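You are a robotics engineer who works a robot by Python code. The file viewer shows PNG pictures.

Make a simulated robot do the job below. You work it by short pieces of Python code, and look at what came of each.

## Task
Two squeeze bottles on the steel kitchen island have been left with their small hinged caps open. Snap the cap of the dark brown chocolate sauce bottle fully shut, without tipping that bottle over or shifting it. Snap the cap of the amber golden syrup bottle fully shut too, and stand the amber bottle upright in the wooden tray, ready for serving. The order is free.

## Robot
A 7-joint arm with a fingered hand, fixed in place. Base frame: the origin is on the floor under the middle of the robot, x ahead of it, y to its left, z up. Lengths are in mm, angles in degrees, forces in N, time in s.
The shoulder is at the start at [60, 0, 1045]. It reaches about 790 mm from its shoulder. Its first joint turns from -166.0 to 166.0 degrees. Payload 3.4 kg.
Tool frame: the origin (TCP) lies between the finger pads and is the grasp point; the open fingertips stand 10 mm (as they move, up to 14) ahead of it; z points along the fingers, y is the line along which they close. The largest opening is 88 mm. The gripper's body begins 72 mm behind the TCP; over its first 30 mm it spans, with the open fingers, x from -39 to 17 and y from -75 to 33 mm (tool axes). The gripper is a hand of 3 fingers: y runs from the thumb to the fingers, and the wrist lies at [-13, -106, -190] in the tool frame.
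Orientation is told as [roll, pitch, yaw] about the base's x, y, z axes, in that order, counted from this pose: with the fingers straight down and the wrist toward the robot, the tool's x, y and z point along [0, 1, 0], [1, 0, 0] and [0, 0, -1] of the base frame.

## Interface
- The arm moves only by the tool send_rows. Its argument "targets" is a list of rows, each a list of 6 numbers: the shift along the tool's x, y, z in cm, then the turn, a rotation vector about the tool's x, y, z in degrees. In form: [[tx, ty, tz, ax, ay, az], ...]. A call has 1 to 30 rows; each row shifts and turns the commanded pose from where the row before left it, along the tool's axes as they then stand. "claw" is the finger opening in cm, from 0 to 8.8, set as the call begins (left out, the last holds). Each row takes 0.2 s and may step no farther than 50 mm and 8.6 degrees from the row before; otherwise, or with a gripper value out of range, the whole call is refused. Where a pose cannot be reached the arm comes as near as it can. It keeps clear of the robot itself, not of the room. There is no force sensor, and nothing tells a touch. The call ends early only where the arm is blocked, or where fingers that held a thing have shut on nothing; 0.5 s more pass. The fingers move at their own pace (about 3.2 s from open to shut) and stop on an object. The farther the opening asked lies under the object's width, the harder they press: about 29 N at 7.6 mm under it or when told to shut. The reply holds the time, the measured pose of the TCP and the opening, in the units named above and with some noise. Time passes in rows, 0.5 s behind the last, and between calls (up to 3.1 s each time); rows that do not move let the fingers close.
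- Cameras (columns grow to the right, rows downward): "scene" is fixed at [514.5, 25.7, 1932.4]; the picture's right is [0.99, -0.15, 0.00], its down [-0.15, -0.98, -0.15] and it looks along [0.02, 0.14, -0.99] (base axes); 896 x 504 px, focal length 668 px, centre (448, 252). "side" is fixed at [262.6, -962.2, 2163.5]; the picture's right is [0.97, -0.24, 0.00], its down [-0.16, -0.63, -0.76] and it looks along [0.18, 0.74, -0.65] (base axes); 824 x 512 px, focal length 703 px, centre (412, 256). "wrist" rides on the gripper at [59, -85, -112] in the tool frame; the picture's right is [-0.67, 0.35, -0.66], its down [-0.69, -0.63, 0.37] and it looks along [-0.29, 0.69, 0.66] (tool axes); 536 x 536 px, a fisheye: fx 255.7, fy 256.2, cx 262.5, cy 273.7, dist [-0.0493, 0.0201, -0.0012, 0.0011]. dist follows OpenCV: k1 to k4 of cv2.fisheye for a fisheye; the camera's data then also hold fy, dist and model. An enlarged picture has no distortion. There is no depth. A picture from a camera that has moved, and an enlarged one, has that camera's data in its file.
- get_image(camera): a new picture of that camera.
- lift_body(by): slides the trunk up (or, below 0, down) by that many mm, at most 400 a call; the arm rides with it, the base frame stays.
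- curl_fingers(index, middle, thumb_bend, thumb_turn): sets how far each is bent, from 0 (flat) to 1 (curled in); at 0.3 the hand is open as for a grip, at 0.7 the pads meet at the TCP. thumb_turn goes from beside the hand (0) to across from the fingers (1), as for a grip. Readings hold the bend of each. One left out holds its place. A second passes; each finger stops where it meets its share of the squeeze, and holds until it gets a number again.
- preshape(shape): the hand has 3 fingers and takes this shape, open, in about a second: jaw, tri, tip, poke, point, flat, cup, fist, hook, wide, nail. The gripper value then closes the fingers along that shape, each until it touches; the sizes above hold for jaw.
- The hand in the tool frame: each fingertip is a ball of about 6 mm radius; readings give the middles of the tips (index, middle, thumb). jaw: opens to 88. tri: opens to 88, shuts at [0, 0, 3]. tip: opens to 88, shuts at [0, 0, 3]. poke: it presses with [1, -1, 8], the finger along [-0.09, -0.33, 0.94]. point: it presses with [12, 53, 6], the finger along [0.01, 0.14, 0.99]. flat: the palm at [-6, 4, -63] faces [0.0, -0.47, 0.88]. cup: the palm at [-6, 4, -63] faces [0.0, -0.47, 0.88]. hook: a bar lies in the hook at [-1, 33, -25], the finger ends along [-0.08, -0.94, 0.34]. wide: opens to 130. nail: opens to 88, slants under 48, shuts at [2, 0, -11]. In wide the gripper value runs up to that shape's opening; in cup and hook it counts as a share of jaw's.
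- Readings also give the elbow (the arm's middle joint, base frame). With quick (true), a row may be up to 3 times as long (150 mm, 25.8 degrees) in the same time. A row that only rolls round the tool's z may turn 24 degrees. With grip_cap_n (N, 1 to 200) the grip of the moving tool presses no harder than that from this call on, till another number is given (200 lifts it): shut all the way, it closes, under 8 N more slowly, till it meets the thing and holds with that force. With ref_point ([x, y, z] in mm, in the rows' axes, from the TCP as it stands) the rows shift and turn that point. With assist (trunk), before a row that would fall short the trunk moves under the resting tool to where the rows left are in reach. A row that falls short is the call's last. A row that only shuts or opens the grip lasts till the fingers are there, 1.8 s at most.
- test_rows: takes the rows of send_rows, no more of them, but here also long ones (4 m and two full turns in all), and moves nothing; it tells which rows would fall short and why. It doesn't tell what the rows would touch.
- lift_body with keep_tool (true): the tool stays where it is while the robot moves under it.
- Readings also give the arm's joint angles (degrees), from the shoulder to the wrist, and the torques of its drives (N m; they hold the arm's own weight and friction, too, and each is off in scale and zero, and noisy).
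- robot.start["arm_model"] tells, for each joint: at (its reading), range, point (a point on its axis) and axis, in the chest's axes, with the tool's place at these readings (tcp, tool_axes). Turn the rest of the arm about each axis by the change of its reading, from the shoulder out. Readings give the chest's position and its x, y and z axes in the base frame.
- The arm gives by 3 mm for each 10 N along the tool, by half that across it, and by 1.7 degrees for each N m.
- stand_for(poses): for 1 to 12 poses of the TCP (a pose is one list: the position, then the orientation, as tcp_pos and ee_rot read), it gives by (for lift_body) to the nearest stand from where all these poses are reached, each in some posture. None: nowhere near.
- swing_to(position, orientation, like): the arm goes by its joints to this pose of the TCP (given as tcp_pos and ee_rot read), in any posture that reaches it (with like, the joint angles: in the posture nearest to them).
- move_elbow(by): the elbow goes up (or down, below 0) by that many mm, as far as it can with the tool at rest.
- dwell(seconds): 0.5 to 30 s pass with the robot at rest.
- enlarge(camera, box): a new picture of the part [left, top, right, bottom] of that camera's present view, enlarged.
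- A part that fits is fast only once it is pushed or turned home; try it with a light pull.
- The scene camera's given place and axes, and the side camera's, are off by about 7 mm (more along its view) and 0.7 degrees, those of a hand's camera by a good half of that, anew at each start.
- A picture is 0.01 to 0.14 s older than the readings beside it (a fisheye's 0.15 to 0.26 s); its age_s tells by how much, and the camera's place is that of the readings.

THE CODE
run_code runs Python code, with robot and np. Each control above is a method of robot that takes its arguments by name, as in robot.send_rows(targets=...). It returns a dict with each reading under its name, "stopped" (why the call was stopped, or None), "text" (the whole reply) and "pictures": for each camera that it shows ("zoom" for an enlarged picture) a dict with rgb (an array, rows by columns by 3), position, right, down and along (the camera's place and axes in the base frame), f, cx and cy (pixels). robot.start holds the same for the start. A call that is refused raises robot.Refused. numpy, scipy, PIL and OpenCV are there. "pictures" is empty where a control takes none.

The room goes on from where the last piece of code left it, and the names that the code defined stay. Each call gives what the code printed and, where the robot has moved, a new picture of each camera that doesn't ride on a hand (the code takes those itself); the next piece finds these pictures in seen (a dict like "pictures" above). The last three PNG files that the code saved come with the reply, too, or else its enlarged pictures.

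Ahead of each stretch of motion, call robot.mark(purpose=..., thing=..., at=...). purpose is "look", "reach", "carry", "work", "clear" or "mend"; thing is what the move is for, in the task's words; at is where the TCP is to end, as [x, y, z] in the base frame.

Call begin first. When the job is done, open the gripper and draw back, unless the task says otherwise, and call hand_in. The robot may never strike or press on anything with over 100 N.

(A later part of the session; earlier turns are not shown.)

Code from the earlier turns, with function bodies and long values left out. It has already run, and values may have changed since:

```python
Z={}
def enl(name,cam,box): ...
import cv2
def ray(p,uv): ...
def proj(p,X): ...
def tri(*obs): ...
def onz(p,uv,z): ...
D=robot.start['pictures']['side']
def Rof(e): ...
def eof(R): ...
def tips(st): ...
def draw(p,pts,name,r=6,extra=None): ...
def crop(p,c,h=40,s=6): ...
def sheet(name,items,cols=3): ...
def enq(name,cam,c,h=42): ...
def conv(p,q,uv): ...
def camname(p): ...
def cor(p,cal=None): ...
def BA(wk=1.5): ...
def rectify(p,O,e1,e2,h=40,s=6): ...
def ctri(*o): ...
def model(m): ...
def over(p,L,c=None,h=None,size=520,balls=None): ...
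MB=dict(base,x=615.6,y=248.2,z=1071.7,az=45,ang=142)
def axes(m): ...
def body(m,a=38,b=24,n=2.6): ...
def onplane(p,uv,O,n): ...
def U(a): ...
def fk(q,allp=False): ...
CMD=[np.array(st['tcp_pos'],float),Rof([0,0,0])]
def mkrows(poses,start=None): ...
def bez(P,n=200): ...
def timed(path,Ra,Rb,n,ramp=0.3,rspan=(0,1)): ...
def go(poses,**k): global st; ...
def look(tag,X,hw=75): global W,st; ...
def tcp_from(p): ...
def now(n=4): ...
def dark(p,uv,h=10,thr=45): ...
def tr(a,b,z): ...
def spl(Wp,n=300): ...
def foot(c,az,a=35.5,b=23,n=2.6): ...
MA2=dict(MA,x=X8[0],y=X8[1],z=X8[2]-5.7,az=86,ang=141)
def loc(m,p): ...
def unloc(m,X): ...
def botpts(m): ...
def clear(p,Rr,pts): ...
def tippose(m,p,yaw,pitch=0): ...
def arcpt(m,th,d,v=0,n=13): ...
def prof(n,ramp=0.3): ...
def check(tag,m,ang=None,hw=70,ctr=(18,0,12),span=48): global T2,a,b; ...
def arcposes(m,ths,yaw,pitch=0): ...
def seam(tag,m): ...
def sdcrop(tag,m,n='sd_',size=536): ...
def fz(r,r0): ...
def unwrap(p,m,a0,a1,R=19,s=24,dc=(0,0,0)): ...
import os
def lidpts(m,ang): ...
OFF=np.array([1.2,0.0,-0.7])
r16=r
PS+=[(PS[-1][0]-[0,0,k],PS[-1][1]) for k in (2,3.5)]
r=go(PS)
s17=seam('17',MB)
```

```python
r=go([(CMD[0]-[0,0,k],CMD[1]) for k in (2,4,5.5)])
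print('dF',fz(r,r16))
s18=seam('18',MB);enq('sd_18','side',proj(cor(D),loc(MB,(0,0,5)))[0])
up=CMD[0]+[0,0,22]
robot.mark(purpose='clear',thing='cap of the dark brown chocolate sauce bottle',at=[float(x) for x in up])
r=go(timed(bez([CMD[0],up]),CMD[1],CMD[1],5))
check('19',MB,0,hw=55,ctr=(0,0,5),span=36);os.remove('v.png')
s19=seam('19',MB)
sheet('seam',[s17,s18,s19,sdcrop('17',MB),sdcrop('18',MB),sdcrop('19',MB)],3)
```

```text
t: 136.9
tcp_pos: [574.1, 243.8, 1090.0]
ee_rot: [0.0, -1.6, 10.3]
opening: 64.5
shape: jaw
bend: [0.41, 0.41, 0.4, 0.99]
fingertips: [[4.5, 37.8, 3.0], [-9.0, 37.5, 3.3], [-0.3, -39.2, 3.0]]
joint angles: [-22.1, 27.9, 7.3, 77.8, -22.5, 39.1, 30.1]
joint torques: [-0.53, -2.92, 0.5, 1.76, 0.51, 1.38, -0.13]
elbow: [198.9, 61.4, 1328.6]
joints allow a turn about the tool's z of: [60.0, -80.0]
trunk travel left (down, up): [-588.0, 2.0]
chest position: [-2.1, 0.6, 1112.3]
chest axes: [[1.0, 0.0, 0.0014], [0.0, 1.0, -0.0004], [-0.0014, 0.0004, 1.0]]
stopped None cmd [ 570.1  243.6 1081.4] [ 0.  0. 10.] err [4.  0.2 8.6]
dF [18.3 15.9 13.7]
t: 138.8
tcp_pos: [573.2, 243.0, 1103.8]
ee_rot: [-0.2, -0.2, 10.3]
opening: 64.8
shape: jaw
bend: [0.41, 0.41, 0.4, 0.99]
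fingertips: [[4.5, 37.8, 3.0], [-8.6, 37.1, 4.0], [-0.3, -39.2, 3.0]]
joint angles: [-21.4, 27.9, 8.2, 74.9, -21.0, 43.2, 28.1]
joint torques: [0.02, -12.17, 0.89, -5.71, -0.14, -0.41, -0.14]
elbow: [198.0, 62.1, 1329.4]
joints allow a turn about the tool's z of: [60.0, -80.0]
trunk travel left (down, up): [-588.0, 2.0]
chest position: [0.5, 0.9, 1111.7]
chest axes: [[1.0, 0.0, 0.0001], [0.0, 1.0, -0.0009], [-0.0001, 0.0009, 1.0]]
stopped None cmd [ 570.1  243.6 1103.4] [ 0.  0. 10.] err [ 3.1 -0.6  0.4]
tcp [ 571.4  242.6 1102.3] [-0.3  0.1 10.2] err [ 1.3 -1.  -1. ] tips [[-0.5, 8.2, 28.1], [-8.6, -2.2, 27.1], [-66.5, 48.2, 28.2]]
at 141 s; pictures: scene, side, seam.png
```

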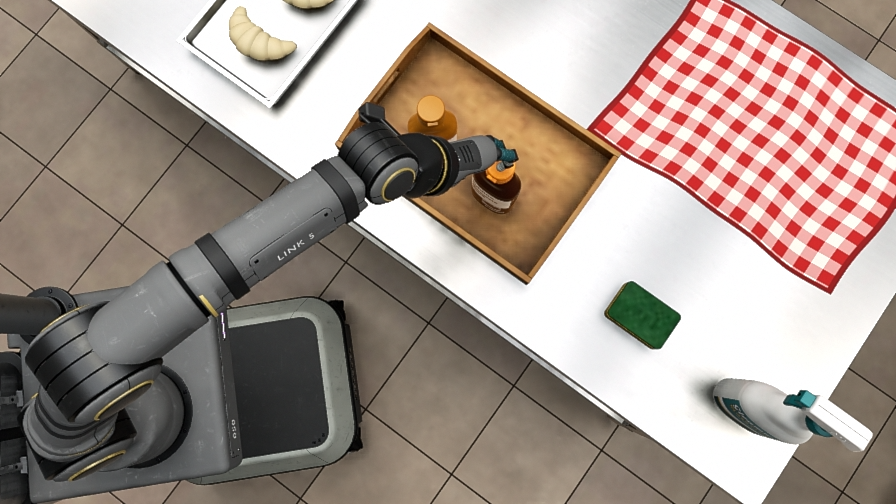

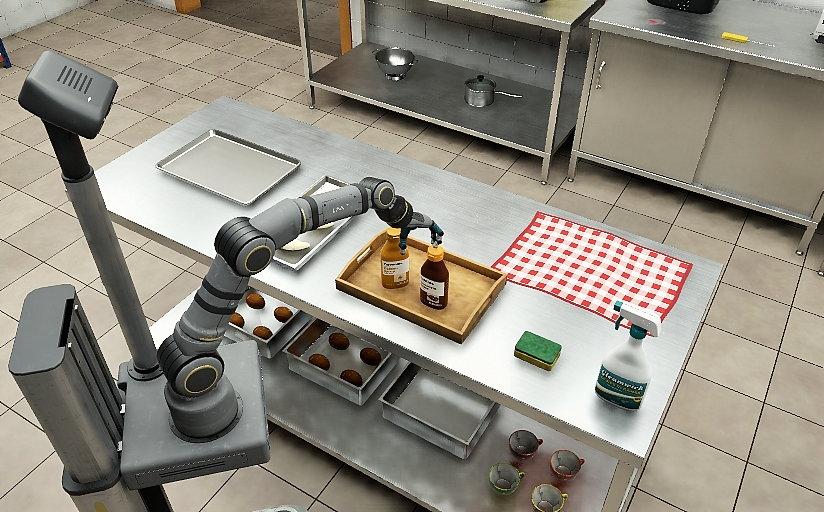

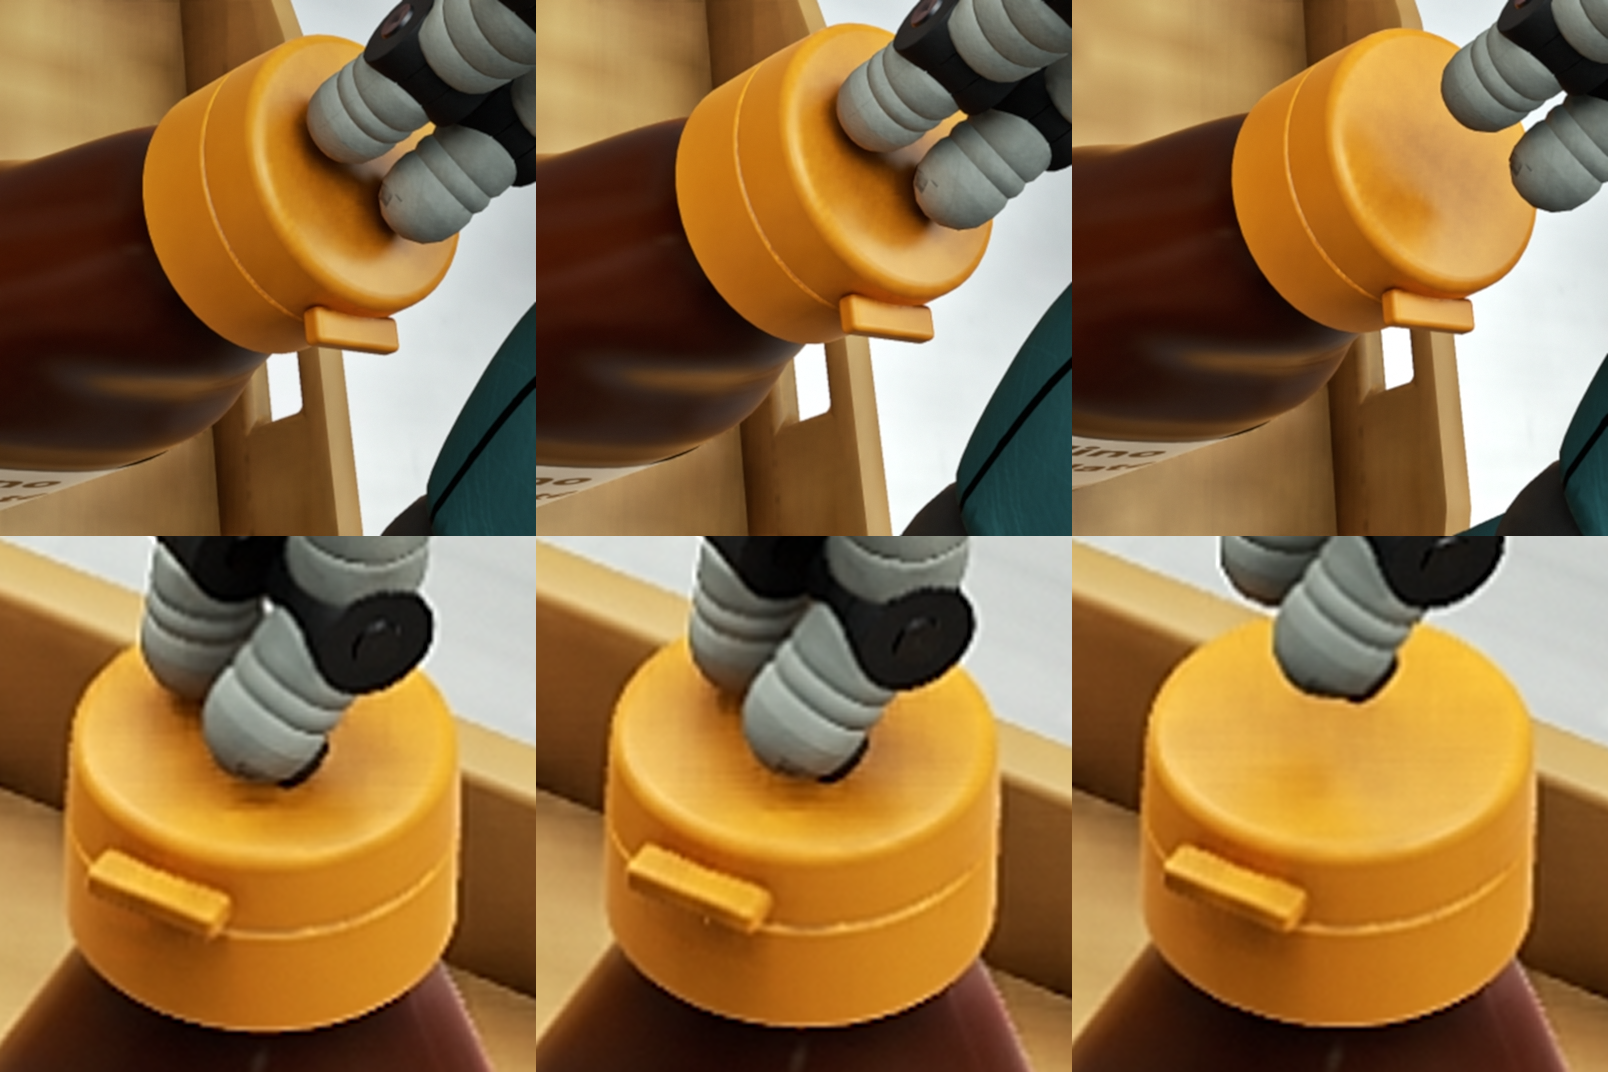

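```python
end=np.array([465,140,1215.])
robot.mark(purpose='clear',thing='both bottles',at=[float(x) for x in end])
r=go(timed(bez([CMD[0],CMD[0]+[-10,-10,75],end]),CMD[1],CMD[1],8),claw=8.8)
now(3)
for n,cam,box in [('f_scb','scene',[450,110,570,230]),('f_sdb','side',[390,225,480,315]),('f_sd','side',[368,218,466,316])]:
    Z[n]=robot.enlarge(camera=cam,box=box)['pictures']['zoom']
def shift(A,B,box):
    x0,y0,x1,y1=box;g=lambda p:cv2.cvtColor(p['rgb'],cv2.COLOR_RGB2GRAY)[y0:y1,x0:x1].astype(np.float32)
    return cv2.phaseCorrelate(g(A),g(B))
print('brown shift px',shift(Z['sc_b'],Z['f_scb'],(280,316,472,444)),shift(Z['sd_b'],Z['f_sdb'],(320,270,500,486)))
sheet('final',[Z['f_sd']['rgb']],1)
sheet('cmp',[Z['sc_b']['rgb'],Z['f_scb']['rgb']],2)
enq('sd_fa','side',proj(cor(D),loc(MA2,(0,0,5)))[0]);enq('sd_fb','side',proj(cor(D),loc(MB,(0,0,5)))[0])
sheet('caps',[sdcrop('fa',MA2),sdcrop('fb',MB)],2)
```

```text
t: 143.9
tcp_pos: [466.1, 139.2, 1215.2]
ee_rot: [-0.2, -0.1, 10.2]
opening: 80.5
shape: jaw
bend: [0.31, 0.31, 0.35, 0.97]
fingertips: [[4.8, 48.8, 3.3], [-9.4, 49.2, 3.5], [-0.2, -49.6, 0.3]]
joint angles: [-11.4, -5.0, 7.5, 95.8, -6.0, 52.5, 10.8]
joint torques: [-0.19, -5.99, 0.17, -5.78, -0.07, -0.51, -0.07]
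elbow: [68.1, 6.2, 1374.3]
joints allow a turn about the tool's z of: [90.0, -110.0]
trunk travel left (down, up): [-588.0, 2.0]
chest position: [0.2, 0.7, 1111.8]
chest axes: [[1.0, 0.0, 0.0005], [0.0, 1.0, -0.0007], [-0.0005, 0.0007, 1.0]]
stopped None cmd [ 465.  140. 1215.] [ 0.  0. 10.] err [ 1.1 -0.8  0.2]
brown shift px ((-0.22725408720954476, 0.11455273511565878), 0.9901264434059461) ((-0.1672327060655192, 0.09916377545454225), 0.9822217905962909)
at 146 s; pictures: scene, side, final.png, cmp.png, caps.png
```

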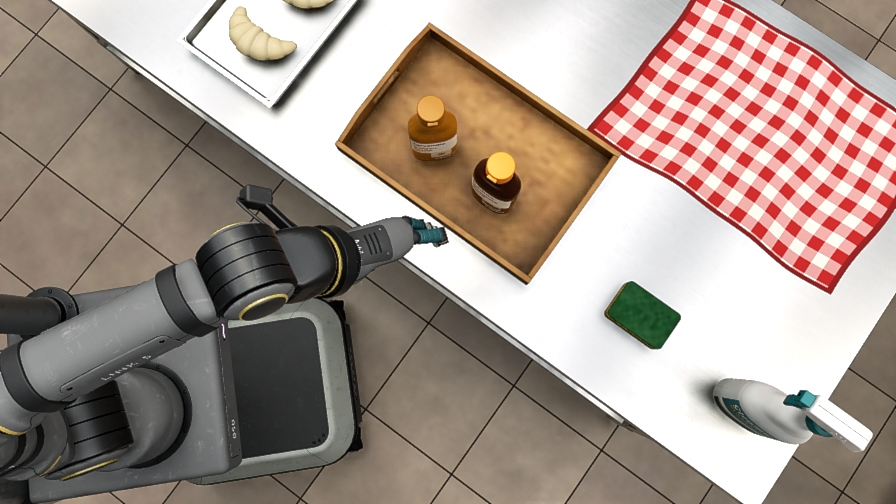

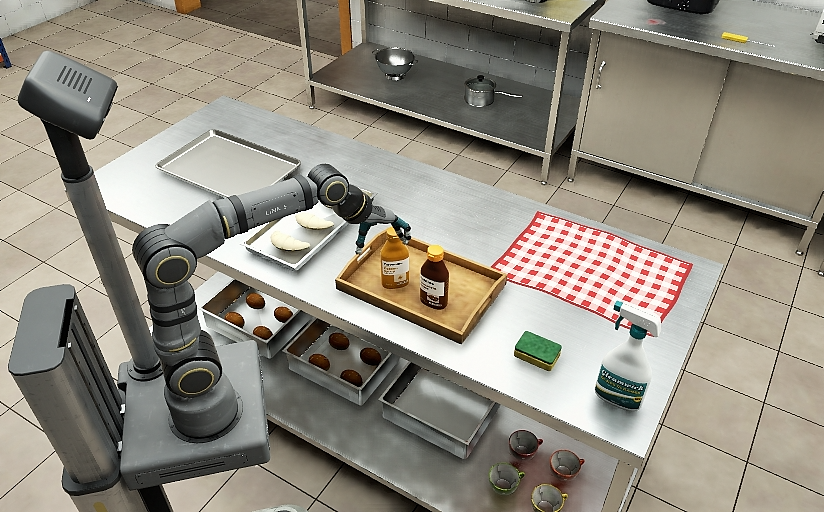

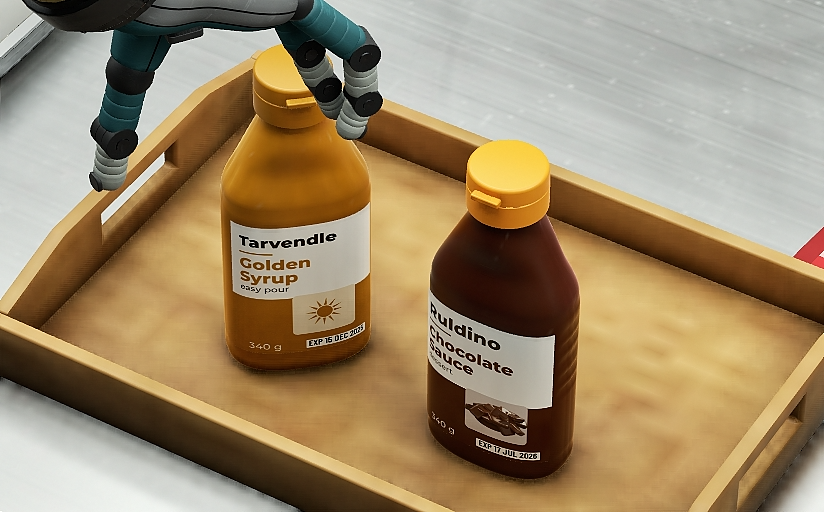

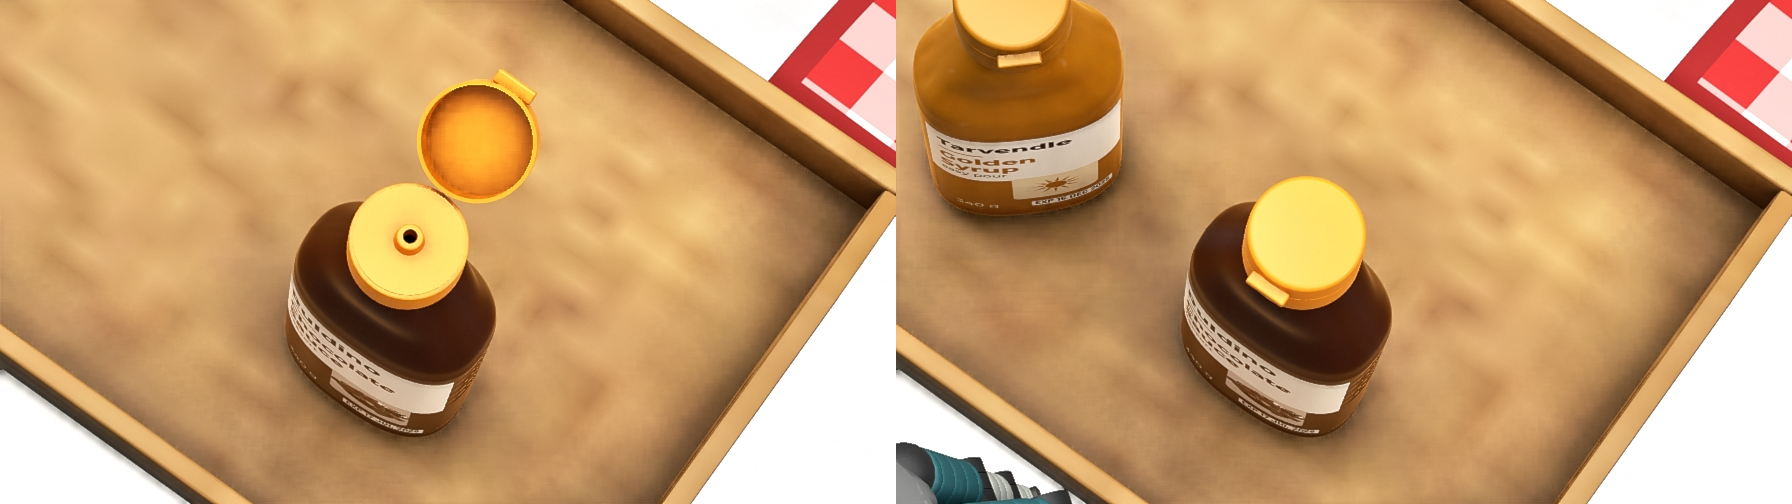

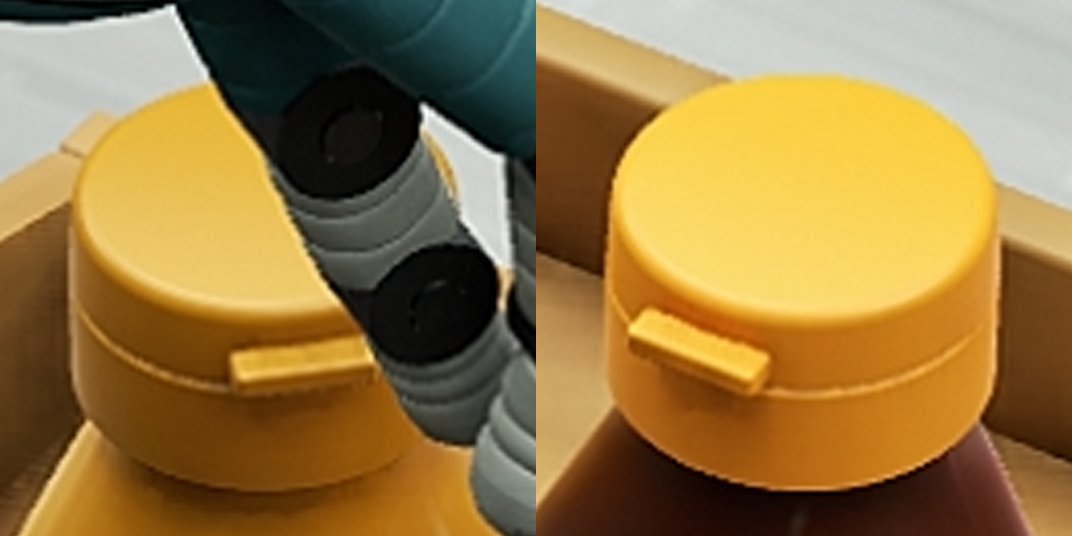

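Request:
hand_in()

```text
Handed in.
```

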